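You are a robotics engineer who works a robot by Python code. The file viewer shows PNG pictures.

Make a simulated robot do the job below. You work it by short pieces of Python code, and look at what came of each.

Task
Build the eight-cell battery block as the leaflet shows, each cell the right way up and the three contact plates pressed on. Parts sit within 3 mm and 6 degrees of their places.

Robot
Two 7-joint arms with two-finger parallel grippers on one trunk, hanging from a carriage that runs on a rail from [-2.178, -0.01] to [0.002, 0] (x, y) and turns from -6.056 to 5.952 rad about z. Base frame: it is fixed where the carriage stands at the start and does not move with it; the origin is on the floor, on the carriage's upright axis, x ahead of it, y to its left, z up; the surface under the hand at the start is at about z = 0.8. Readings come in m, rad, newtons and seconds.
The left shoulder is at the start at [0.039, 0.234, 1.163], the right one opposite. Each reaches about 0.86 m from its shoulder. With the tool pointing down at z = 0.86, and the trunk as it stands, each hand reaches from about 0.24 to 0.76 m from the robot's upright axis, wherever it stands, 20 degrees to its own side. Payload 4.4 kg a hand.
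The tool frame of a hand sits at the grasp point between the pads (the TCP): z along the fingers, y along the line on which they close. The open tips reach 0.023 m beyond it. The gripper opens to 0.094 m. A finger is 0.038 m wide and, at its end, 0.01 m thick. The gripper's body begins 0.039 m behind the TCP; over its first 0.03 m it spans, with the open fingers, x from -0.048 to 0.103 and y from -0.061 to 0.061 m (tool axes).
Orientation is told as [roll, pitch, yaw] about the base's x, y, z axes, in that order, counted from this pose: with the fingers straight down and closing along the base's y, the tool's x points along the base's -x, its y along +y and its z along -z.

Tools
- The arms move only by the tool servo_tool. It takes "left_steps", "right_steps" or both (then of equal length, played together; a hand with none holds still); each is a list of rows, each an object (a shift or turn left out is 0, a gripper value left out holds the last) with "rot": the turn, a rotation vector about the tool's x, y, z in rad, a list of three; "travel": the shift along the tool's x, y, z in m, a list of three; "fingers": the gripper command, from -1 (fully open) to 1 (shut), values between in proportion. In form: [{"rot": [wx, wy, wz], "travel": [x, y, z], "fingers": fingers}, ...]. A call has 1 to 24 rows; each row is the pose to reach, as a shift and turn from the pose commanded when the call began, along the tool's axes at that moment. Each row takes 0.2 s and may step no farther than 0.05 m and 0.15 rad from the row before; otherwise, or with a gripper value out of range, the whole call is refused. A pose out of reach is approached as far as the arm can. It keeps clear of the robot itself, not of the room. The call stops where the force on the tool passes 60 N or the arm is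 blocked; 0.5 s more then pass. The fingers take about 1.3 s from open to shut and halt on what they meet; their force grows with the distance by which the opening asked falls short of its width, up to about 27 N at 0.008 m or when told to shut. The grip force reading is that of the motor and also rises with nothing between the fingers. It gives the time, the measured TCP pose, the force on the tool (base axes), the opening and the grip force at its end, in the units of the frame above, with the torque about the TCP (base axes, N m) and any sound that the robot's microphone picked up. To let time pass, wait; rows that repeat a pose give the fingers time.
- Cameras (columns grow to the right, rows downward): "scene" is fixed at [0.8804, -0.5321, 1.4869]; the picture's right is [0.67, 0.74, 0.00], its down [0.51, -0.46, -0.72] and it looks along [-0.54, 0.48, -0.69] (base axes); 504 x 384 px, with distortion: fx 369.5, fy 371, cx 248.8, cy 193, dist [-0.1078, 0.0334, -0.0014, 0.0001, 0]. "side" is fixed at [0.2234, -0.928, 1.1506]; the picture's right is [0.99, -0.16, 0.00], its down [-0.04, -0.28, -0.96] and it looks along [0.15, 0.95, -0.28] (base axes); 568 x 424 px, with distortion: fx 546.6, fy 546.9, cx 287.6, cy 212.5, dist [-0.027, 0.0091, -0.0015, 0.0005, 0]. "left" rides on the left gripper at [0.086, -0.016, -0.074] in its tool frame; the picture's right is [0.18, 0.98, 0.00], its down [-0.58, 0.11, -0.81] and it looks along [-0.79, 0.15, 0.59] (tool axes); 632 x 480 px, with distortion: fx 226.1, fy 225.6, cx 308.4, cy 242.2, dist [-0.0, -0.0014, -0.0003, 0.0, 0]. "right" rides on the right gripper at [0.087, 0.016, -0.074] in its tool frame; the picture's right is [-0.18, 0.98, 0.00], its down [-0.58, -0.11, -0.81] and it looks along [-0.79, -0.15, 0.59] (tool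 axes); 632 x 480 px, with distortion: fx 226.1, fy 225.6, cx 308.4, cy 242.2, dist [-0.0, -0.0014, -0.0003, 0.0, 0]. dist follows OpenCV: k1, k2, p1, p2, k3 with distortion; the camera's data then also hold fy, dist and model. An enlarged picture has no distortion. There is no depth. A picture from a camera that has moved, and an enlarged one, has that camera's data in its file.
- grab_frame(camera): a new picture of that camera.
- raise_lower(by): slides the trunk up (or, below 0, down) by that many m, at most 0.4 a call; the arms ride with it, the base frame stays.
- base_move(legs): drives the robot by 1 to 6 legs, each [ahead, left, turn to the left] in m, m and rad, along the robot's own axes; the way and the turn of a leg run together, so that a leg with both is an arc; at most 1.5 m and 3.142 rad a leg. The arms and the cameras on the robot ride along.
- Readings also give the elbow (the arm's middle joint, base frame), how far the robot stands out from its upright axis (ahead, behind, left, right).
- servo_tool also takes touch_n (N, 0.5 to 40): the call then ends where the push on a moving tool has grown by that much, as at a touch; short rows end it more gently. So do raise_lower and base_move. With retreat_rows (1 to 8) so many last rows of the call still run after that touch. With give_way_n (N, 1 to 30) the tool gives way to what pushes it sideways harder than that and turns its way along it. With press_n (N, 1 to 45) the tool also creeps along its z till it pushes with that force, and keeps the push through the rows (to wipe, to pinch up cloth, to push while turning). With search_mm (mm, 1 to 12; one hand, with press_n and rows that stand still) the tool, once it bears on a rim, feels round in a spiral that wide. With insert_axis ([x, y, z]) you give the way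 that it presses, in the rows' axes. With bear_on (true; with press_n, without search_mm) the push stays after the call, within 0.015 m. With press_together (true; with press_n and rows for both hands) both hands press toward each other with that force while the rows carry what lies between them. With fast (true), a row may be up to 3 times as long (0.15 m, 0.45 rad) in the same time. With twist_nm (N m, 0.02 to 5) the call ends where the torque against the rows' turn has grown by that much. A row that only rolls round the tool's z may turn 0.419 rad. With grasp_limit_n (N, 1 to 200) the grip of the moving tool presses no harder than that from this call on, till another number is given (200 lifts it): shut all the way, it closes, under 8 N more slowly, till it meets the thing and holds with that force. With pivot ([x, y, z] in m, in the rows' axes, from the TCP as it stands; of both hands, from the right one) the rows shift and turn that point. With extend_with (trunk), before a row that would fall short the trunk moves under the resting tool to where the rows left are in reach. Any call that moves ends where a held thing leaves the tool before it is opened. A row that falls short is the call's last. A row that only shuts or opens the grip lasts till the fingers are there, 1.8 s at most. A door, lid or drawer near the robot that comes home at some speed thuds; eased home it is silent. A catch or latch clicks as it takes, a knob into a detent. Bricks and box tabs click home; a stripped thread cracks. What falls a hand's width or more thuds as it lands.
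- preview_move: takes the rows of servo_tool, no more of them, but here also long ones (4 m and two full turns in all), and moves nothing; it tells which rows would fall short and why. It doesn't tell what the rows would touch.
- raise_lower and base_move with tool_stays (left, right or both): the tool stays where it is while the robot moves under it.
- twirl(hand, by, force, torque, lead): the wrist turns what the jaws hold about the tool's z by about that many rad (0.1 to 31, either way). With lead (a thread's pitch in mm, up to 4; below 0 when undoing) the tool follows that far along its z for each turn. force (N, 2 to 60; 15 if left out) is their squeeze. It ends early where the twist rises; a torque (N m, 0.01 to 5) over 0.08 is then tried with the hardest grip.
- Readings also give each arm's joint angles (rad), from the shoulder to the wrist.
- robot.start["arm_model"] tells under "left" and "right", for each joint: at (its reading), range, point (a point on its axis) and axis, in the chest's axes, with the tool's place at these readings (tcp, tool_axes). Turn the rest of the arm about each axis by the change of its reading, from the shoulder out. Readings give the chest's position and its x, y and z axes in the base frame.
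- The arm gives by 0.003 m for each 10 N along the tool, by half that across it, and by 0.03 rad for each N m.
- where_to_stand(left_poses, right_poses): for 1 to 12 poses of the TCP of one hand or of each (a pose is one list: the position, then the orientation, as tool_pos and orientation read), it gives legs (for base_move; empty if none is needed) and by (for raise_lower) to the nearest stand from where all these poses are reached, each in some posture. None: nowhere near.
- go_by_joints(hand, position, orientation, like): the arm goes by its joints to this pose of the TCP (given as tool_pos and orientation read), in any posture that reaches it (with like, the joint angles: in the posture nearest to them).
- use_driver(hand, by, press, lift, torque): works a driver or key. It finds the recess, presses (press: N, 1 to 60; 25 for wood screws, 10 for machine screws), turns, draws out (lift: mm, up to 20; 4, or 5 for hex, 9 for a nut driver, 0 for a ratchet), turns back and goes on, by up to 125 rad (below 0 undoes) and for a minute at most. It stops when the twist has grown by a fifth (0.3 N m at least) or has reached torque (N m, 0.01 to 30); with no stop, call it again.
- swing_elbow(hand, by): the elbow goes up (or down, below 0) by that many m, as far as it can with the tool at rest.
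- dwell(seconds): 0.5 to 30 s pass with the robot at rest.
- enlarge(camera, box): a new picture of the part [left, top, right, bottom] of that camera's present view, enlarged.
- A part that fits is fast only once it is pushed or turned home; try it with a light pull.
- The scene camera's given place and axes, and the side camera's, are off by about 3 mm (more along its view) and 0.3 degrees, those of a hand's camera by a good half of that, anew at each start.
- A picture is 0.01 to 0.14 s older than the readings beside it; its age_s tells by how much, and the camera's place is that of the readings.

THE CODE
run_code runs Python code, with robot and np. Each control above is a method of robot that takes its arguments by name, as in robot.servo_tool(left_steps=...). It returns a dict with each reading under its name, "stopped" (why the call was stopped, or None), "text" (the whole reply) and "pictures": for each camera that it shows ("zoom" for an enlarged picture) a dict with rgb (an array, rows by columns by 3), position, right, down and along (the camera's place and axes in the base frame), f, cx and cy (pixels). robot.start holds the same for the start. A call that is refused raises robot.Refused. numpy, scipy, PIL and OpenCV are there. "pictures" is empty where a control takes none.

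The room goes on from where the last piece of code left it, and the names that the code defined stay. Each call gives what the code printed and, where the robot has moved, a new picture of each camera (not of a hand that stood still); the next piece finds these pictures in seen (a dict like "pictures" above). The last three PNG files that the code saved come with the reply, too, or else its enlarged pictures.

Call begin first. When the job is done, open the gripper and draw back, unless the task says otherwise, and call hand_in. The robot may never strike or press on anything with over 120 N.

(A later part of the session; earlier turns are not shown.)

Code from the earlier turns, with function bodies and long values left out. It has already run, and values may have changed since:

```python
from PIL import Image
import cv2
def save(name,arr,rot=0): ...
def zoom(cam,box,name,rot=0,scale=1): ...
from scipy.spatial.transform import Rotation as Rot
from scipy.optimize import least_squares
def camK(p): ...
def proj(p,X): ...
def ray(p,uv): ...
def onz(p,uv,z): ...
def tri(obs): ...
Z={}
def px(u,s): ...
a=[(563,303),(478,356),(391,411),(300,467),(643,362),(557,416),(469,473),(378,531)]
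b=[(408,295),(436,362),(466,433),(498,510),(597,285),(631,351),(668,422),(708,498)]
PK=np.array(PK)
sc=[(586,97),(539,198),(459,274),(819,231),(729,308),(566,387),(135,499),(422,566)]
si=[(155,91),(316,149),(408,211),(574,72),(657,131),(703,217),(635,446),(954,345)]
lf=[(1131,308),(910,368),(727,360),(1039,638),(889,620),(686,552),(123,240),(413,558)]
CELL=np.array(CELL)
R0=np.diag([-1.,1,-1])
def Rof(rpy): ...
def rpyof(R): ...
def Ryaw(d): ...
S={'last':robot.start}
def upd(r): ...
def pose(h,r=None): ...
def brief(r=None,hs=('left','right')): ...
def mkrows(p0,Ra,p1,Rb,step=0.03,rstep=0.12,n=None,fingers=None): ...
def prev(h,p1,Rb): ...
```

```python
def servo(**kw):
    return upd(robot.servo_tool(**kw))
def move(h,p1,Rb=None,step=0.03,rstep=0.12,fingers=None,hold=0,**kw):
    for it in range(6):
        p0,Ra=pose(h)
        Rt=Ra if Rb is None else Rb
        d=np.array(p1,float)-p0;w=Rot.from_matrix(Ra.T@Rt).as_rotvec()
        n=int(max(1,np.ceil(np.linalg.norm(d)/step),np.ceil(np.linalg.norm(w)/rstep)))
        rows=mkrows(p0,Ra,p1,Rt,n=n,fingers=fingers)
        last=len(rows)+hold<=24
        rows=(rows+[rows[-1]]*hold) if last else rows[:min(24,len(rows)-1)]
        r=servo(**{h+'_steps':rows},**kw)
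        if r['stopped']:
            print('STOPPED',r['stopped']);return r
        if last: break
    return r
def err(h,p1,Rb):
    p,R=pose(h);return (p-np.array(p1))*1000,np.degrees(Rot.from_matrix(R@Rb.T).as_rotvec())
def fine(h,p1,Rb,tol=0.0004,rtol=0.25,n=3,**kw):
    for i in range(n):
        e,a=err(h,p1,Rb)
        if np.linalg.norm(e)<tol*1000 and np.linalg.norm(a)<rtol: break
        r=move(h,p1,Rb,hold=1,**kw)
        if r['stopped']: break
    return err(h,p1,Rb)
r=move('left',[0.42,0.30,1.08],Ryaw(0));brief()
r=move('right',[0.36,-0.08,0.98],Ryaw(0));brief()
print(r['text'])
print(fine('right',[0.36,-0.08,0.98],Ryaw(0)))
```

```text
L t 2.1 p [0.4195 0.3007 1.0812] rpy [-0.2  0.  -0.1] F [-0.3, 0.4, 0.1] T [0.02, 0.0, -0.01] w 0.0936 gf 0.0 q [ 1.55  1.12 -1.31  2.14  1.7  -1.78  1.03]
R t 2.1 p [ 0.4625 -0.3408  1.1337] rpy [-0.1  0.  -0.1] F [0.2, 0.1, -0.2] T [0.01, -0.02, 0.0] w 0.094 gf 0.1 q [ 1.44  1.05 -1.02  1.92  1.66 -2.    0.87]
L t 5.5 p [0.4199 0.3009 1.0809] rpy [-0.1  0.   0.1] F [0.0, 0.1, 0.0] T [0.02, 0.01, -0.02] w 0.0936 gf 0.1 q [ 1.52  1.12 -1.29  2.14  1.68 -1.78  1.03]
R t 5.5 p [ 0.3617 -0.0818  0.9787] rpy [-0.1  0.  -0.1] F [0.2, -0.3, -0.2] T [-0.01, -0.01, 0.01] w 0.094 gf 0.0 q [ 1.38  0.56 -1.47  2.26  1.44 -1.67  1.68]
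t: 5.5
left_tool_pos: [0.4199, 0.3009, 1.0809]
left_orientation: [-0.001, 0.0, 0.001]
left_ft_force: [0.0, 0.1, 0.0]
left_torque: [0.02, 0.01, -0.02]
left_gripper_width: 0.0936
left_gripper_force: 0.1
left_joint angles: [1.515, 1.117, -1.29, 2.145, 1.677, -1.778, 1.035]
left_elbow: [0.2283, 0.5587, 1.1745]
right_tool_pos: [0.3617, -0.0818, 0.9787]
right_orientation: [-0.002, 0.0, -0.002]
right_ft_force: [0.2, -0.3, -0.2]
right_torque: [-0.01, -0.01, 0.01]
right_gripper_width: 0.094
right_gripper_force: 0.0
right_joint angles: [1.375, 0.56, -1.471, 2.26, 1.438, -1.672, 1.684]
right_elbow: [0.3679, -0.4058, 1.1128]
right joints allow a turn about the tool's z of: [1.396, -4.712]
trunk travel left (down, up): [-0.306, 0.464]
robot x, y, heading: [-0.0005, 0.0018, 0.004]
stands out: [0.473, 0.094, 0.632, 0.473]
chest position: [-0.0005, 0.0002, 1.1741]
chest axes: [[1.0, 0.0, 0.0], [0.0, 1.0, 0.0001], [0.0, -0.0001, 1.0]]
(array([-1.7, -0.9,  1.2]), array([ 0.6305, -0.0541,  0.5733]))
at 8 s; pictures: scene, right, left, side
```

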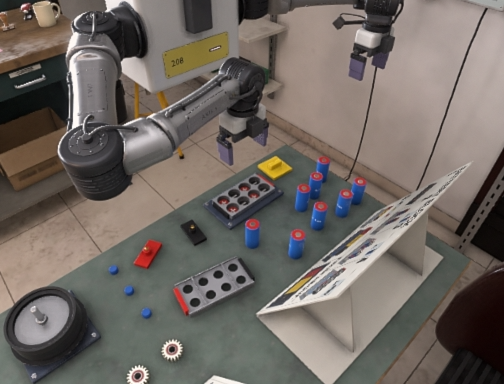

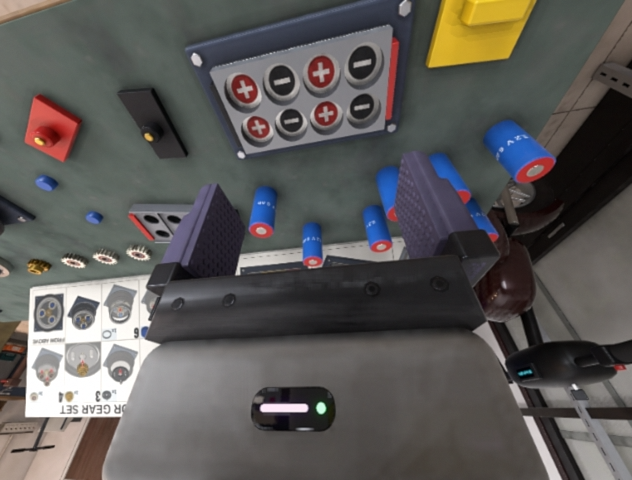

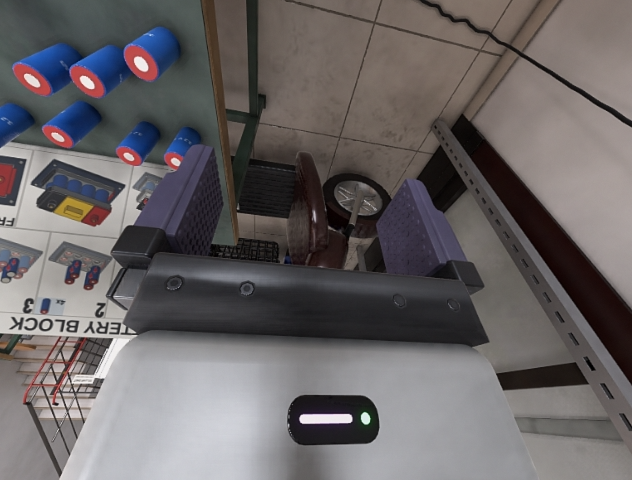

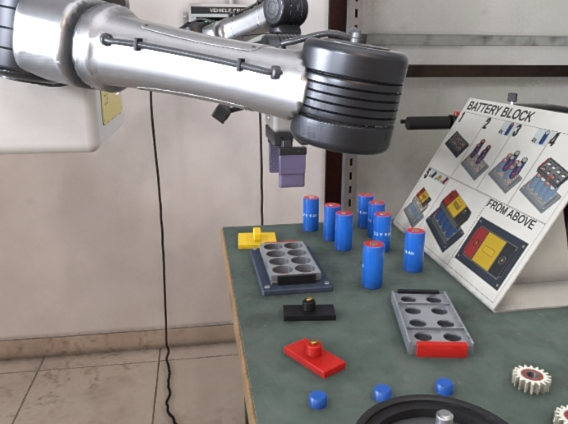

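```python
T=np.array([0.36,-0.08,0.98]);Rt=Ryaw(0)
brief(hs=['right'])
for i in range(3):
    r=upd(robot.dwell(seconds=0.5));print(err('right',T,Rt),r['chest position'])
for i in range(2):
    r=servo(right_steps=[{}]*3);print('zero',err('right',T,Rt),r['chest position'])
for i in range(3):
    r=move('right',T,Rt,hold=4);print('mv',err('right',T,Rt),r['chest position'])
    r=upd(robot.dwell(seconds=0.5));print(err('right',T,Rt),r['chest position'])
```

```text
R t 7.8 p [ 0.3583 -0.0809  0.9812] rpy [ 0.6 -0.1  0.6] F [-0.9, 0.4, 0.4] T [0.02, 0.04, -0.02] w 0.094 gf 0.0 q [ 1.37  0.56 -1.47  2.27  1.44 -1.66  1.68]
(array([-1.8, -1. ,  1.1]), array([ 0.6305, -0.0541,  0.5733])) [-0.0005, -0.0, 1.1741]
(array([-1.7, -1. ,  1.2]), array([ 0.6305, -0.0541,  0.5733])) [-0.0005, -0.0, 1.1741]
(array([-1.7, -1. ,  1.2]), array([ 0.6305, -0.0541,  0.5733])) [-0.0005, -0.0, 1.1741]
zero (array([-1.7, -1.1,  1.2]), array([ 0.6305, -0.0541,  0.5733])) [-0.0005, -0.0, 1.1741]
zero (array([-1.7, -1.1,  1.2]), array([ 0.6305, -0.0541,  0.5733])) [-0.0005, -0.0, 1.1741]
mv (array([-1.5,  0.8, -1.9]), array([-0.1146, -0.0001,  0.1146])) [-0.0005, -0.0, 1.1741]
(array([-1.5,  0.7, -1.9]), array([-0.1146,  0.    ,  0.    ])) [-0.0005, -0.0, 1.1741]
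mv (array([1.7, 0. , 0.5]), array([-0.1146,  0.    ,  0.    ])) [-0.0005, -0.0, 1.1741]
(array([1.6, 0. , 0.4]), array([0., 0., 0.])) [-0.0005, -0.0, 1.1741]
mv (array([-1. ,  0.1,  0.2]), array([0., 0., 0.])) [-0.0005, -0.0, 1.1741]
(array([-1. ,  0. ,  0.3]), array([-0.1146,  0.    ,  0.    ])) [-0.0005, -0.0, 1.1741]
at 16 s; pictures: scene, side
```

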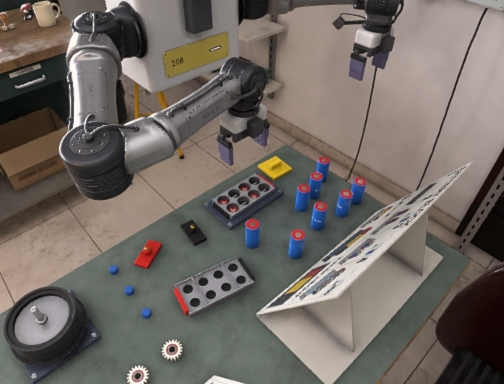

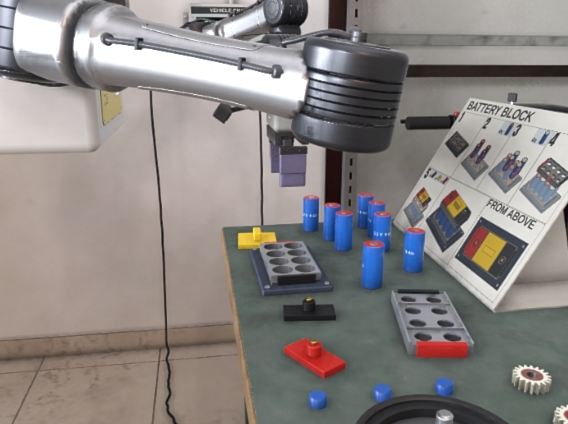

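```python
Z['r5']=zoom('right',[180,0,420,170],'a.png',0,1.5)
Z['si5']=zoom('side',[240,110,340,200],'b.png',0,1.5)
Z['sc5']=zoom('scene',[200,105,290,175],'c.png',0,1.5)
p=Z['r5'];print({a:(b if a!='rgb' else b.shape) for a,b in p.items()})
brief(hs=['right'])
P,R=pose('right');print(R.T@(p['position']-P))
```

```text
{'position': array([ 0.2736, -0.0647,  1.0551]), 'right': array([ 0.1837,  0.9829, -0.0011]), 'down': array([ 0.5812, -0.1077,  0.8066]), 'along': array([ 0.7927, -0.1488, -0.5911]), 'f': 594.0, 'cx': 338.1, 'cy': 653.8, 'age_s': 0.043, 'rgb': (479, 632, 3)}
R t 15.5 p [ 0.359  -0.08    0.9803] rpy [-0.1  0.   0. ] F [0.6, -0.7, 0.5] T [-0.01, -0.01, 0.02] w 0.094 gf 0.1 q [ 1.38  0.56 -1.47  2.26  1.44 -1.67  1.69]
[ 0.0854  0.0152 -0.0748]
at 16 s; pictures: a.png, b.png, c.png
```

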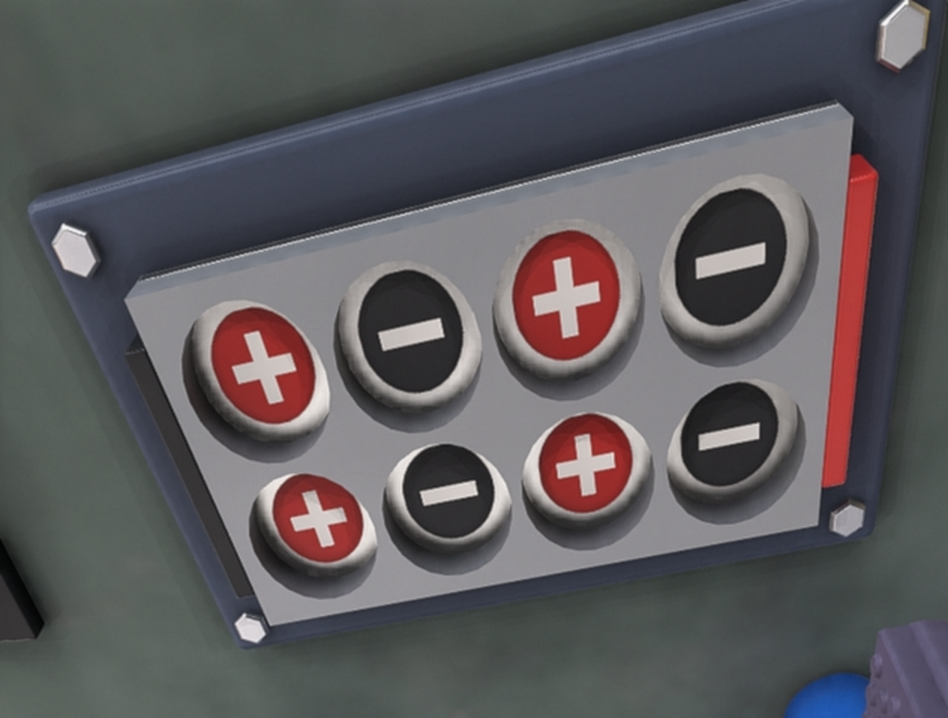

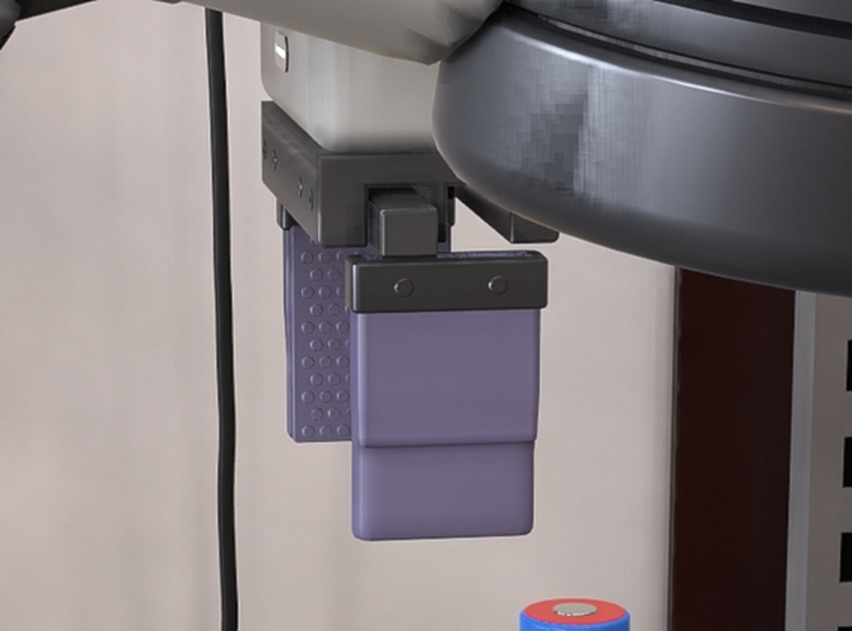

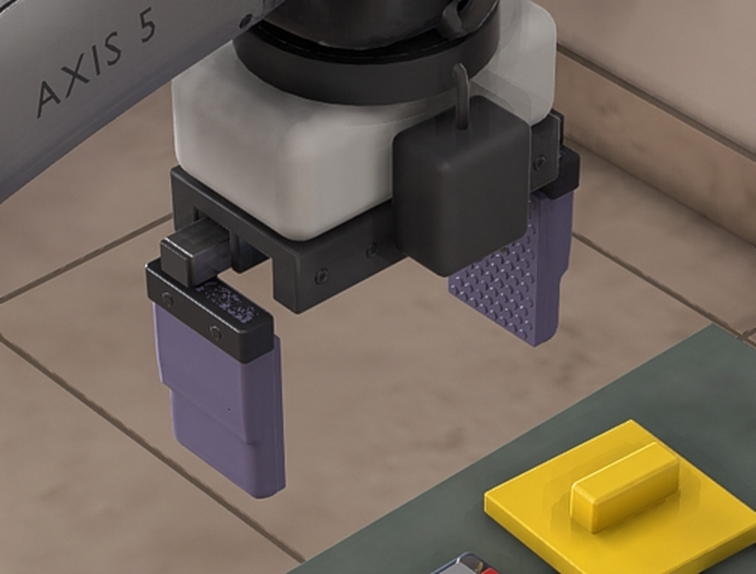

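```python
from scipy import ndimage as ndi
def rectify(p,c,z,half=(0.02,0.02),res=0.0002):
    # image rows: x descending (far at top), cols: y descending (left=+y)
    nx=int(round(half[0]/res));ny=int(round(half[1]/res))
    xs=c[0]-np.arange(-nx,nx+1)*res;ys=c[1]-np.arange(-ny,ny+1)*res
    X,Y=np.meshgrid(xs,ys,indexing='ij')
    P=np.c_[X.ravel(),Y.ravel(),np.full(X.size,z)]
    K,d,R,cc=camK(p);Q=(P-cc)@R.T
    x=Q[:,0]/Q[:,2];y=Q[:,1]/Q[:,2];r2=x*x+y*y
    f=1+d[0]*r2+d[1]*r2*r2
    xd=x*f+2*d[2]*x*y+d[3]*(r2+2*x*x);yd=y*f+d[2]*(r2+2*y*y)+2*d[3]*x*y
    u=(K[0,0]*xd+K[0,2]).reshape(X.shape).astype(np.float32);v=(K[1,1]*yd+K[1,2]).reshape(X.shape).astype(np.float32)
    return cv2.remap(p['rgb'],u,v,cv2.INTER_CUBIC),X,Y
def zoom_at(cam,pts,name=None,margin=6,base=None,scale=1):
    base=base or robot.grab_frame(camera=cam)['pictures'][cam]
    uv=proj(base,pts);H,W=base['rgb'].shape[:2]
    l,t=np.maximum(uv.min(0)-margin,0);r_,b=np.minimum(uv.max(0)+margin,[W,H])
    p=robot.enlarge(camera=cam,box=[int(l),int(t),int(r_),int(b)])['pictures']['zoom']
    if name:
        im=Image.fromarray(p['rgb'])
        if scale!=1: im=im.resize((int(im.width*scale),int(im.height*scale)),Image.LANCZOS)
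        im.save(name)
    return p
MK=PK.copy();MK[:,2]=0.812;MK[:,1]-=0.004
def find_mark(p,c,z):
    im,X,Y=rectify(p,c,z,(0.02,0.02),0.0002)
    g=im.astype(float)[:,:,1]
    rr=np.hypot(X-c[0],Y-c[1])
    if (im.sum(2)[rr<0.01]==0).any(): return None
    lo=np.percentile(g[rr<0.012],20);hi=np.percentile(g[rr<0.012],97)
    m=g>(lo+hi)/2
    lab,n=ndi.label(m);best=None
    for i in range(1,n+1):
        mm=lab==i;a=mm.sum()*0.04
        if 30<a<130:
            x,y=X[mm].mean(),Y[mm].mean();ext=np.hypot(X[mm]-x,Y[mm]-y).max()
            d=np.hypot(x-c[0],y-c[1])
            if 0.006<ext<0.0095 and d<0.009 and (best is None or d<best[0]): best=(d,x,y,a)
    if best is None: return None
    return np.array([best[1],best[2],z])
def view_marks(h):
    pts=np.array([m+[dx,dy,0] for m in MK for dx in(-.018,.018) for dy in (-.018,.018)])
    p=zoom_at(h,pts)
    out={}
    for i,m in enumerate(MK):
        X=find_mark(p,m,m[2])
        if X is not None: out[i]=proj(p,X)[0]
    P,R=pose(h)
    return dict(h=h,p=p,uv=out,P=P,R=R)
def grid(x,y,z,yaw):
    c,s=np.cos(yaw),np.sin(yaw)
    L=np.array([[dx,dy] for dx in(-.018,.018) for dy in(.054,.018,-.018,-.054)])
    return np.c_[x+L[:,0]*c-L[:,1]*s,y+L[:,0]*s+L[:,1]*c,np.full(8,z)]
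def fit1(v):
    ids=list(v['uv']);uv=np.array([v['uv'][i] for i in ids])
    f=lambda a:(proj(v['p'],grid(*a)[ids])-uv).ravel()
    s=least_squares(f,[0.359,-0.082,0.812,0.],x_scale=0.001)
    return s.x,np.abs(s.fun).max(),len(ids)
V=[]
v=view_marks('right');V.append(v);print(fit1(v),v['P'],v['p']['position'])
for d in [(0.002,0,0),(-0.002,0,0),(0,0.002,0),(0,-0.002,0),(0,0,0.002),(0,0,-0.002),(0.0005,0,0),(0.0005,0,0)]:
    row={'travel':(R0.T@np.array(d)).tolist()}
    r=servo(right_steps=[row]*3)
    v=view_marks('right');V.append(v);a,e,n=fit1(v)
    print(d,'holder',a,round(e,2),n,'tcp',v['P'],'cam',v['p']['position'],'holder-cam',(a[:3]-v['p']['position']))
```

```text
(array([ 0.3636, -0.0829,  0.8137,  0.0064]), np.float64(0.33331158527482785), 8) [ 0.359  -0.08    0.9803] [ 0.2736 -0.0647  1.0551]
(0.002, 0, 0) holder [ 0.3639 -0.0811  0.8126  0.006 ] 0.41 8 tcp [ 0.3621 -0.0785  0.9797] cam [ 0.2754 -0.0633  1.054 ] holder-cam [ 0.0885 -0.0178 -0.2414]
(-0.002, 0, 0) holder [ 0.3638 -0.0831  0.8132  0.007 ] 0.39 8 tcp [ 0.3596 -0.0804  0.9799] cam [ 0.2739 -0.065   1.0545] holder-cam [ 0.0899 -0.0181 -0.2413]
(0, 0.002, 0) holder [ 0.3642 -0.0818  0.8128  0.0048] 0.15 8 tcp [ 0.3599 -0.079   0.9801] cam [ 0.2738 -0.0619  1.054 ] holder-cam [ 0.0904 -0.0199 -0.2412]
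(0, -0.002, 0) holder [ 0.3643 -0.0819  0.8142  0.0067] 0.34 8 tcp [ 0.3601 -0.0794  0.9796] cam [ 0.2738 -0.0637  1.0553] holder-cam [ 0.0905 -0.0182 -0.2411]
(0, 0, 0.002) holder [ 0.3646 -0.0824  0.8129  0.0062] 0.2 8 tcp [ 0.36   -0.0811  0.9828] cam [ 0.2738 -0.0647  1.0563] holder-cam [ 0.0908 -0.0177 -0.2434]
(0, 0, -0.002) holder [ 0.3643 -0.0833  0.8134  0.0073] 0.22 8 tcp [ 0.3585 -0.0814  0.979 ] cam [ 0.2735 -0.0652  1.0544] holder-cam [ 0.0908 -0.0181 -0.241 ]
(0.0005, 0, 0) holder [ 0.3647 -0.0826  0.8129  0.0068] 0.42 8 tcp [ 0.3601 -0.0819  0.9801] cam [ 0.2744 -0.0657  1.054 ] holder-cam [ 0.0903 -0.0169 -0.2411]
(0.0005, 0, 0) holder [ 0.3648 -0.0828  0.8134  0.007 ] 0.25 8 tcp [ 0.3606 -0.0802  0.9799] cam [ 0.2756 -0.0651  1.0543] holder-cam [ 0.0892 -0.0177 -0.2409]
at 21 s; pictures: scene, side, 063_zoom.png, 066_zoom.png, 069_zoom.png
```

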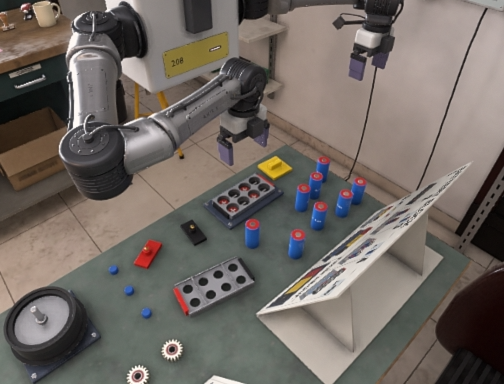

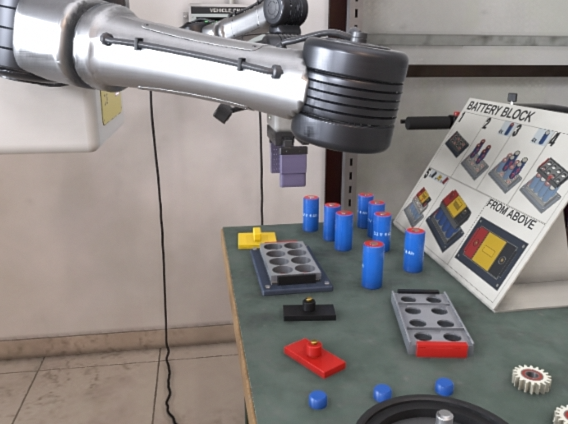

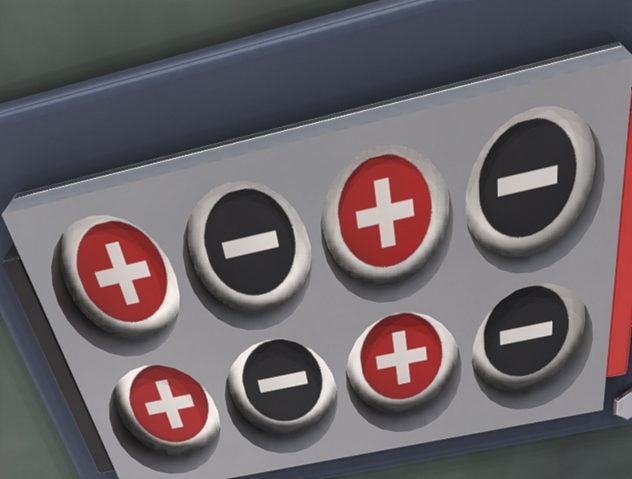

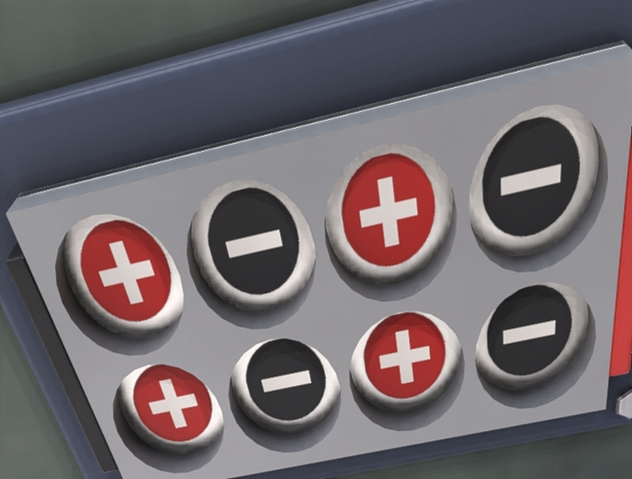

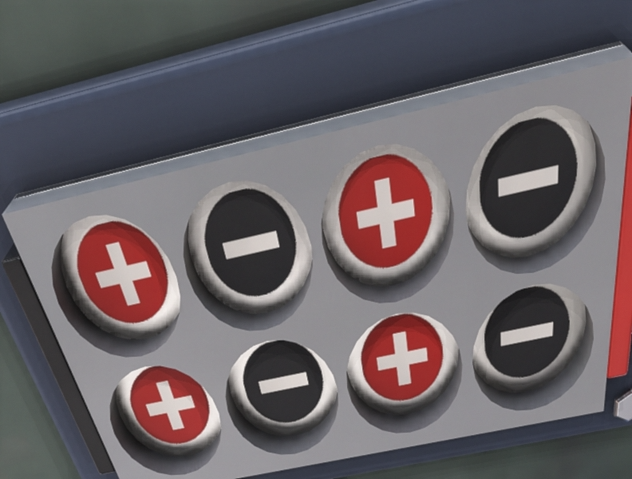

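```python
EST={}
def reset_est(h,r=None):
    p,R=pose(h,r);EST[h]=[p,R,0.8**2]
for h in('left','right'): reset_est(h)
EST['right']=[np.array([0.3607,-0.0805,0.9800]),Ryaw(0),0.3**2]
def est(h): return EST[h][0].copy(),EST[h][1].copy()
def servo(**kw):
    r=upd(robot.servo_tool(**kw))
    for h in('left','right'):
        rows=kw.get(h+'_steps')
        if not rows: continue
        pm,Rm=pose(h,r)
        if r['stopped'] or any(k in kw for k in('press_n','give_way_n','search_mm')):
            reset_est(h,r);continue
        p,R,var=EST[h];row=rows[-1]
        d=np.array(row.get('travel',[0,0,0]),float);w=np.array(row.get('rot',[0,0,0]),float)
        if np.linalg.norm(d)<1e-5 and np.linalg.norm(w)<1e-5: continue
        p=p+R@d;R=R@Rot.from_rotvec(w).as_matrix()
        var+=0.15**2+(np.linalg.norm(d)*2)**2+(np.linalg.norm(w)*0.3)**2
        dw=Rot.from_matrix(Rm@R.T).as_rotvec()
        if np.linalg.norm(pm-p)>0.004 or np.linalg.norm(dw)>0.02:
            print('est off',h,((pm-p)*1000).round(1),np.degrees(dw).round(1));reset_est(h,r);continue
        k=var/(var+0.8**2)
        EST[h]=[p+k*(pm-p),Rot.from_rotvec(dw*0.4).as_matrix()@R,var*(1-k)]
    return r
def move(h,p1,Rb=None,step=0.03,rstep=0.12,fingers=None,hold=1,**kw):
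    for it in range(6):
        p0,Ra=est(h)
        Rt=Ra if Rb is None else Rb
        d=np.array(p1,float)-p0;w=Rot.from_matrix(Ra.T@Rt).as_rotvec()
        n=int(max(1,np.ceil(np.linalg.norm(d)/step),np.ceil(np.linalg.norm(w)/rstep)))
        rows=mkrows(p0,Ra,p1,Rt,n=n,fingers=fingers)
        last=len(rows)+hold<=24
        rows=(rows+[rows[-1]]*hold) if last else rows[:min(24,len(rows)-1)]
        r=servo(**{h+'_steps':rows},**kw)
        if r['stopped']:
            print('STOPPED',r['stopped']);return r
        if last: break
    return r
MK=grid(0.3625,-0.081,0.813,0.006)
V2=[]
for yaw,z,off in [(0,0.94,0.0),(-30,0.95,0),(-60,0.97,0),(-20,1.0,-0.02),(30,0.94,0),(60,0.97,0),(90,0.94,0),(120,0.97,0),(150,0.95,0),(180,0.95,0)]:
    r=move('right',[0.3625+off,-0.081,z],Ryaw(yaw),hold=3)
    if r['stopped']: break
    v=view_marks('right');v['E']=est('right');V2.append(v)
    a,e,n=fit1(v);print(yaw,z,a,round(e,2),n,err('right',[0.3625+off,-0.081,z],Ryaw(yaw)))
brief(hs=['right'])
```

```text
0 0.94 [ 0.3647 -0.0823  0.8134  0.0071] 0.21 8 (array([-0.5,  1.2, -0.4]), array([-0.1146,  0.    ,  0.    ]))
-30 0.95 [ 0.3643 -0.0847  0.8139  0.0078] 0.42 8 (array([ 0.4,  0.2, -0.7]), array([-0.0783, -0.0208, -0.2522]))
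-60 0.97 [ 0.3654 -0.0844  0.8135  0.0052] 0.2 7 (array([-1.1, -0.5, -0.8]), array([ 0.0287, -0.0496,  0.1259]))
-20 1.0 [ 0.3652 -0.0824  0.8139  0.0067] 0.29 8 (array([ 1. ,  0.2, -0.8]), array([ 0.1027, -0.2203,  0.004 ]))
30 0.94 [ 0.364  -0.0823  0.8129  0.006 ] 0.26 8 (array([ 0.8, -1.1, -0.5]), array([-0.0361,  0.1776, -0.149 ]))
60 0.97 [ 0.3626 -0.0828  0.8142  0.0078] 0.26 7 (array([ 0.7, -1.6,  0. ]), array([-0.0496,  0.0286,  0.1033]))
90 0.94 [ 0.362  -0.0828  0.814   0.0036] 0.28 7 (array([0.9, 1. , 0.8]), array([-0.2864,  0.0576, -0.1031]))
120 0.97 [ 0.3612 -0.0824  0.8133  0.0065] 0.25 7 (array([-1. ,  0.1,  0.7]), array([-0.0783,  0.021 , -0.08  ]))
150 0.95 [ 0.3612 -0.0837  0.814   0.0071] 0.21 8 (array([1.2, 2.3, 0.1]), array([0.2634, 0.1127, 0.0573]))
180 0.95 [ 0.3616 -0.0857  0.813   0.0052] 0.27 8 (array([-0.6, -0.8, -0.1]), array([ 0.1144, -0.1147, -0.1484]))
R t 38.3 p [ 0.3619 -0.0818  0.9499] rpy [ -0.1   0.1 179.9] F [-1.1, 0.1, -0.1] T [0.0, 0.03, -0.04] w 0.094 gf 0.1 q [ 1.45  0.56 -1.65  2.24  1.4  -1.52 -1.45]
at 38 s; pictures: scene, right, side, 094_zoom.png, 097_zoom.png, 100_zoom.png
```

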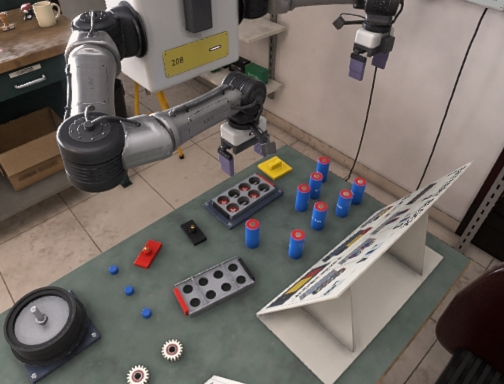

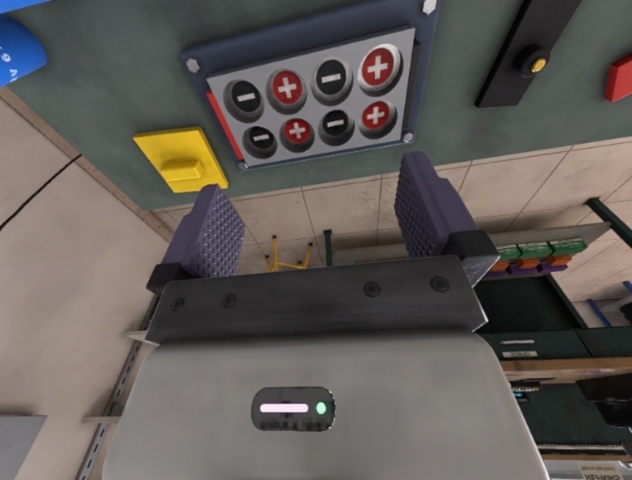

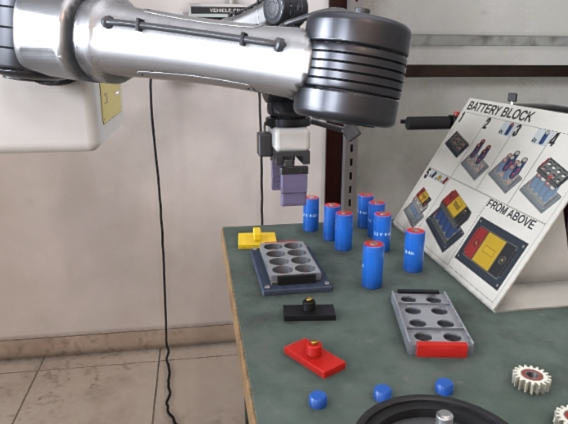

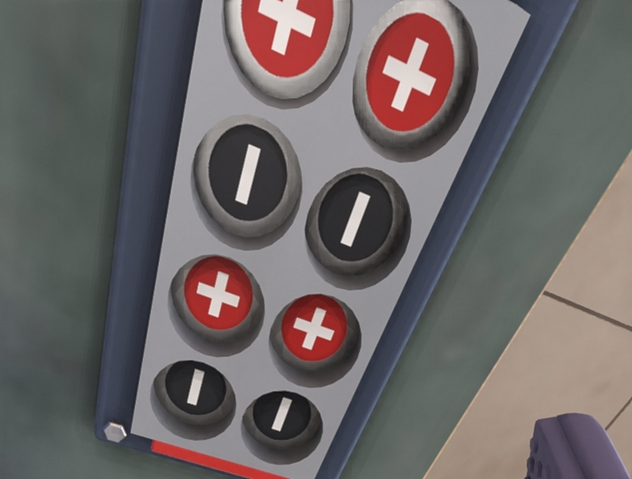

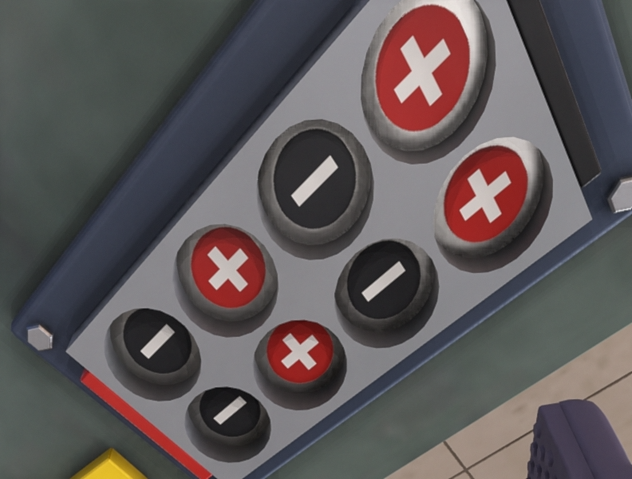

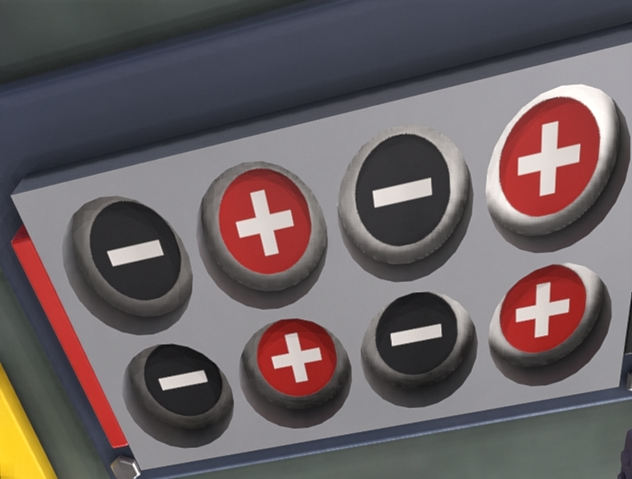

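```python
def camRT(p):
    K,d,R,c=camK(p);return R.T,c   # columns right,down,along
def nominal(Vs):
    t=np.mean([v['R'].T@(v['p']['position']-v['P']) for v in Vs],0)
    Rm=Rot.from_matrix([v['R'].T@camRT(v['p'])[0] for v in Vs]).mean().as_matrix()
    return t,Rm
NOM={'right':nominal(V+V2)};print(NOM['right'])
print('sd t',np.std([v['R'].T@(v['p']['position']-v['P']) for v in V+V2],0))
print('sd r',np.std([Rot.from_matrix(NOM['right'][1].T@v['R'].T@camRT(v['p'])[0]).as_rotvec() for v in V+V2],0))
def withpose(p,P,R,mount):
    q=dict(p);t,Rm=mount;Rc=R@Rm
    q['position']=P+R@t;q['right'],q['down'],q['along']=Rc[:,0],Rc[:,1],Rc[:,2]
    return q
def fused(v):
    t,Rm=NOM[v['h']];Rc,c=camRT(v['p'])
    R=Rot.from_matrix([Rc@Rm.T,v['R']]).mean(weights=[3,1]).as_matrix()
    P2=c-R@t
    return 0.7*P2+0.3*v['P'],R
def bundle(Vs,h,fixhold=None):
    t0,Rm0=NOM[h];F=[fused(v) for v in Vs]
    def res(a):
        hold=a[:4];mount=(t0+a[4:7],Rot.from_rotvec(a[7:10]).as_matrix()@Rm0)
        out=[a[4:7]/0.0018,a[7:10]/0.003]
        if fixhold is not None: out.append((hold-fixhold)/np.array([0.0002,0.0002,0.0002,0.0005]))
        G=grid(*hold)
        for i,v in enumerate(Vs):
            e=a[10+6*i:16+6*i];P,R=F[i]
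            q=withpose(v['p'],P+e[:3],Rot.from_rotvec(e[3:]).as_matrix()@R,mount)
            ids=list(v['uv']);uv=np.array([v['uv'][j] for j in ids])
            out+=[((proj(q,G[ids])-uv)/0.15).ravel(),e[:3]/0.0005,e[3:]/0.001]
        return np.concatenate(out)
    a0=np.r_[0.363,-0.083,0.813,0.006,np.zeros(6+6*len(Vs))]
    s=least_squares(res,a0,x_scale=0.001)
    C=np.linalg.inv(s.jac.T@s.jac)
    print('cost',2*s.cost,len(s.fun)-len(a0));print('holder',s.x[:4],np.sqrt(np.diag(C))[:4]*1000);print('dt',s.x[4:7]*1000,np.sqrt(np.diag(C))[4:7]*1000,'dr',np.degrees(s.x[7:10]),np.degrees(np.sqrt(np.diag(C))[7:10]))
    return s.x[:4],(t0+s.x[4:7],Rot.from_rotvec(s.x[7:10]).as_matrix()@Rm0),s.x[10:].reshape(-1,6)
HOLD,m,e=bundle(V+V2,'right');MOUNT={'right':m}
for v,ee in zip(V2,e[len(V):]): print((fused(v)[0]+ee[:3]-v['E'][0])*1000)
print(grid(*HOLD))
```

```text
(array([ 0.0861,  0.016 , -0.0746]), array([[-0.1836, -0.5812, -0.7927],
       [ 0.983 , -0.1085, -0.1481],
       [ 0.0001, -0.8065,  0.5913]]))
sd t [0.0007 0.0009 0.0006]
sd r [0.0008 0.0011 0.0013]
cost 242.24886813512302 292
holder [ 0.3628 -0.0836  0.8131  0.0051] [0.1493 0.1486 1.8037 2.966 ]
dt [ 0.8063 -1.4081 -0.0647] [0.182 0.313 1.799] dr [-0.096   0.1685  0.0525] [0.0279 0.0296 0.1692]
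[-0.0724  0.2857 -0.8123]
[ 0.1428  0.2305 -0.3128]
[ 0.6733  0.3109 -0.7815]
[ 0.4645 -0.6184 -0.8704]
[-0.0391 -0.352  -0.2399]
[-0.1967 -0.3624  0.4511]
[ 1.0558 -0.3796  0.7031]
[-0.0638 -0.3847  0.2576]
[ 0.7062  0.3254 -0.3985]
[ 0.4632 -0.4929  0.507 ]
[[ 0.3445 -0.0297  0.8131]
 [ 0.3447 -0.0657  0.8131]
 [ 0.3449 -0.1017  0.8131]
 [ 0.3451 -0.1377  0.8131]
 [ 0.3805 -0.0295  0.8131]
 [ 0.3807 -0.0655  0.8131]
 [ 0.3809 -0.1015  0.8131]
 [ 0.3811 -0.1375  0.8131]]
at 38 s; pictures: none, as the robot has not moved
```

```python
def calpic(h,p):
    # picture with the calibrated camera pose, using fused readings
    v=dict(h=h,p=p);v['P'],v['R']=pose(h);P,R=fused(v)
    Pe,Re=est(h)
    if np.linalg.norm(Pe-P)<0.002: P=(P+Pe)/2
    return withpose(p,P,R,MOUNT[h])
move('right',[0.3625,-0.081,1.0],Ryaw(90),step=0.03)
move('right',[0.46,-0.05,1.0],Ryaw(0),hold=3)
CP=CELL.copy();CP[:,2]=0.871;CP[:,0]+=0.003;CP[:,1]-=0.002
def find_top(p,c,z):
    im,X,Y=rectify(p,c,z,(0.026,0.026),0.0002);f=im.astype(float)
    red=(f[:,:,0]>1.6*f[:,:,1])&(f[:,:,0]>1.3*f[:,:,2])&(f[:,:,0]>70)
    red=ndi.binary_fill_holes(ndi.binary_opening(red))
    lab,n=ndi.label(red);i=lab[lab.shape[0]//2,lab.shape[1]//2]
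    if i==0: return None
    mm=lab==i;d=2*np.sqrt(mm.sum()/np.pi)*0.2
    x,y=X[mm].mean(),Y[mm].mean();ext=np.hypot(X[mm]-x,Y[mm]-y).max()*2000
    if ext-d>1.5 or not 27<d<33: return None
    return np.array([x,y,z]),d
CO={i:[] for i in range(8)}
def look_cells(h,ids):
    base=robot.grab_frame(camera=h)['pictures'][h]
    for i in ids:
        pts=np.array([CP[i]+[dx,dy,0] for dx in(-.03,.03) for dy in(-.03,.03)])
        uv=proj(base,CP[i])[0]
        if not(15<uv[0]<617 and 15<uv[1]<300): continue
        p=calpic(h,zoom_at(h,pts,base=base))
        o=find_top(p,CP[i],0.870)
        if o is not None:
            CO[i].append((p,proj(p,o[0])[0]));print(i,o[0],round(o[1],1))
look_cells('right',range(8))
move('right',[0.52,-0.12,1.0],Ryaw(30),hold=3);look_cells('right',range(8))
move('right',[0.42,-0.32,1.05],Ryaw(0),hold=3)
brief()
```

```text
0 [0.4449 0.1289 0.87  ] 29.3
1 [0.4732 0.0649 0.87  ] 29.2
2 [0.4816 0.0073 0.87  ] 29.2
3 [0.5608 0.1313 0.87  ] 29.4
5 [ 0.5491 -0.0092  0.87  ] 29.2
6 [ 0.4824 -0.1638  0.87  ] 29.1
7 [ 0.5705 -0.1113  0.87  ] 29.2
0 [0.4459 0.1294 0.87  ] 29.4
1 [0.4743 0.0652 0.87  ] 29.4
2 [0.4828 0.0075 0.87  ] 29.3
3 [0.5618 0.1319 0.87  ] 29.2
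6 [ 0.4837 -0.1641  0.87  ] 29.3
7 [ 0.572  -0.1115  0.87  ] 29.2
L t 49.1 p [0.4197 0.3006 1.0807] rpy [-0.1  0.   0.1] F [-0.7, -0.7, 0.2] T [-0.03, -0.01, 0.01] w 0.0936 gf 0.1 q [ 1.52  1.12 -1.3   2.15  1.67 -1.77  1.03]
R t 49.1 p [ 0.4215 -0.3211  1.0484] rpy [0.1 0.  0.3] F [-0.1, 0.0, 0.4] T [-0.01, -0.01, -0.02] w 0.094 gf 0.1 q [ 1.5   1.18 -1.38  2.14  1.62 -1.69  0.96]
at 49 s; pictures: scene, right, side, 120_zoom.png, 121_zoom.png, 122_zoom.png
```

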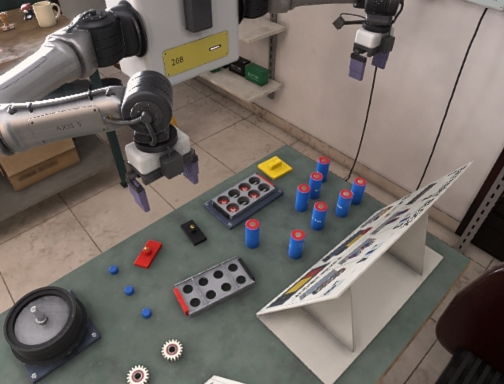

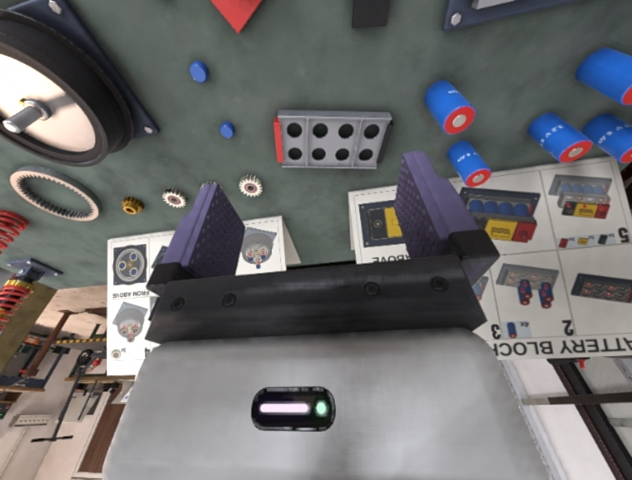

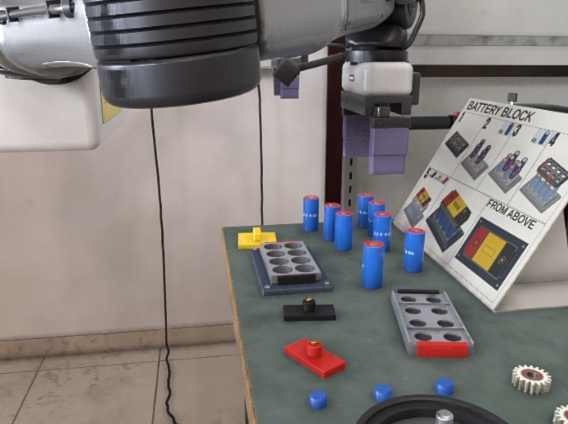

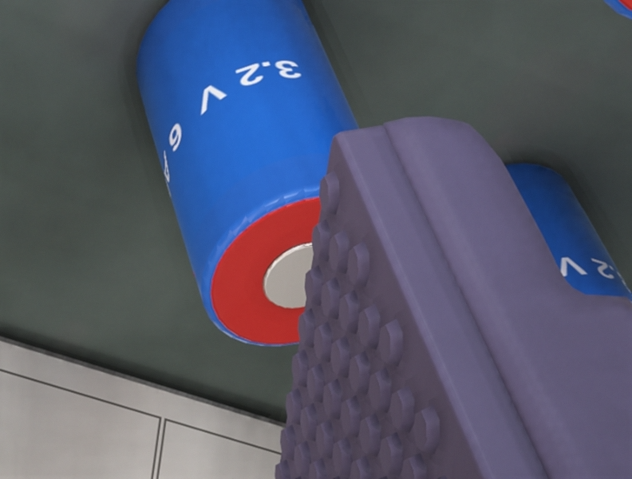

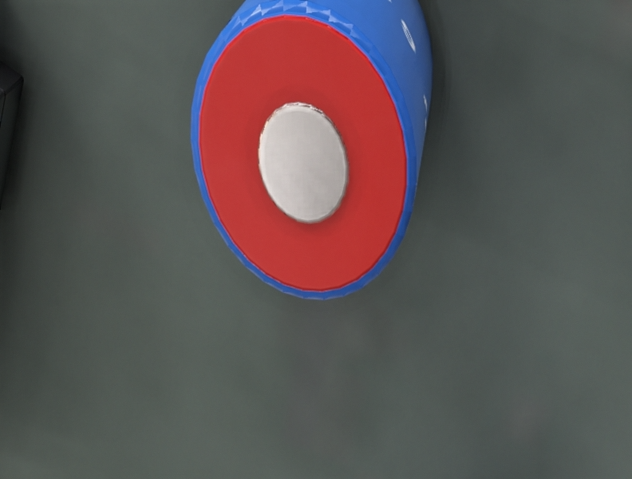

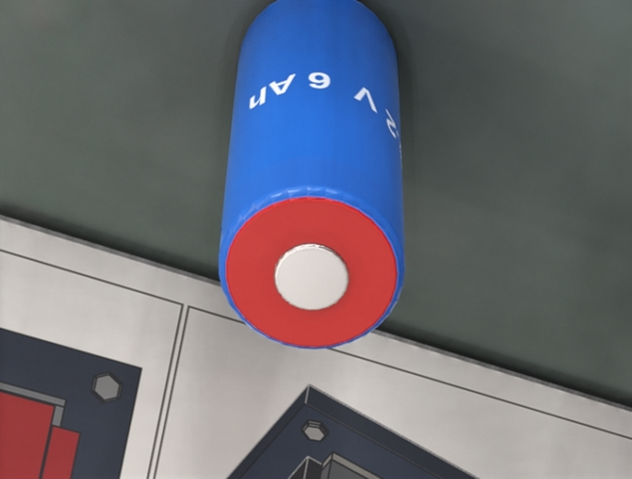

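```python
MK=grid(*HOLD)
print(prev('left',[0.3625,-0.06,0.97],Ryaw(0)))
move('left',[0.42,0.10,1.02],Ryaw(0),hold=3)
V3=[]
for yaw,z,off in [(0,1.0,0.0),(0,0.95,0),(30,0.96,0),(-30,0.95,0),(-60,0.97,0),(-90,0.95,0),(-130,0.96,0),(-170,0.96,0)]:
    r=move('left',[0.3625+off,-0.07,z],Ryaw(yaw),hold=3)
    if r['stopped']: break
    v=view_marks('left');v['E']=est('left');V3.append(v)
    a,e,n=fit1(v);print(yaw,z,a,round(e,2),n,err('left',[0.3625+off,-0.07,z],Ryaw(yaw)))
NOM['left']=nominal(V3);print(NOM['left'])
hl,m,e=bundle(V3,'left')
hl,m,e=bundle(V3,'left',HOLD);MOUNT['left']=m
brief()
```

```text
every row is in reach
0 1.0 [ 0.3596 -0.0837  0.8143  0.0044] 0.32 8 (array([ 0.7, -1.3, -1.5]), array([-0.0573, -0.    ,  0.0573]))
0 0.95 [ 0.3586 -0.0823  0.8147  0.0058] 0.17 8 (array([-1.1,  0.5, -0.3]), array([-0.0573, -0.    ,  0.0573]))
30 0.96 [ 0.3596 -0.0848  0.8155  0.0055] 0.33 7 (array([-0.3,  1.2, -1.2]), array([-0.1776, -0.036 , -0.2061]))
-30 0.95 [ 0.3588 -0.081   0.8147  0.0042] 0.21 8 (array([ 0.5, -0.5, -0.3]), array([ 0.2845,  0.0339, -0.1379]))
-60 0.97 [ 0.3609 -0.0799  0.8161  0.0046] 0.25 8 (array([-0.2,  0.7,  1.1]), array([ 0.2347, -0.0631, -0.1035]))
-90 0.95 [ 0.3621 -0.0798  0.8147  0.0061] 0.19 8 (array([ 0.4,  0.1, -0.1]), array([-0.0573,  0.1719, -0.0118]))
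-130 0.96 [ 0.3648 -0.0811  0.8137  0.0049] 0.24 8 (array([0.1, 0.2, 0. ]), array([-0.0947,  0.1545, -0.1188]))
-170 0.96 [ 0.3654 -0.0808  0.8152  0.0053] 0.38 8 (array([-0.1, -0.9,  1.1]), array([-0.01  ,  0.0564,  0.0034]))
(array([ 0.0862, -0.0159, -0.0745]), array([[ 0.1834, -0.5815, -0.7926],
       [ 0.983 ,  0.1086,  0.1478],
       [ 0.0001, -0.8063,  0.5915]]))
cost 83.08062970378407 122
holder [ 0.3625 -0.0829  0.815   0.0047] [0.2122 0.2076 1.8103 2.9999]
dt [-3.1786 -0.1133 -0.0417] [0.2559 0.3471 1.7992] dr [-0.0845 -0.0545  0.0075] [0.0424 0.0449 0.1702]
cost 90.91190396081433 126
holder [ 0.3627 -0.0833  0.8131  0.0051] [0.1443 0.1441 0.1988 0.4931]
dt [-3.3704 -0.1991  1.8598] [0.2415 0.252  0.2798] dr [-0.0845 -0.0511 -0.0143] [0.0424 0.0448 0.0359]
L t 65.9 p [ 0.3624 -0.0709  0.9611] rpy [   0.    -0.1 -170. ] F [-0.3, 0.6, -0.7] T [-0.03, -0.03, -0.01] w 0.0936 gf 0.0 q [ 1.5   0.13 -1.65  1.95  1.47 -1.52 -1.14]
R t 65.9 p [ 0.4216 -0.3209  1.0483] rpy [0.1 0.  0.3] F [-1.2, 0.4, 0.6] T [-0.01, 0.03, 0.0] w 0.094 gf 0.1 q [ 1.53  1.18 -1.41  2.14  1.63 -1.68  0.96]
at 66 s; pictures: scene, left, side, 144_zoom.png, 147_zoom.png, 150_zoom.png
```

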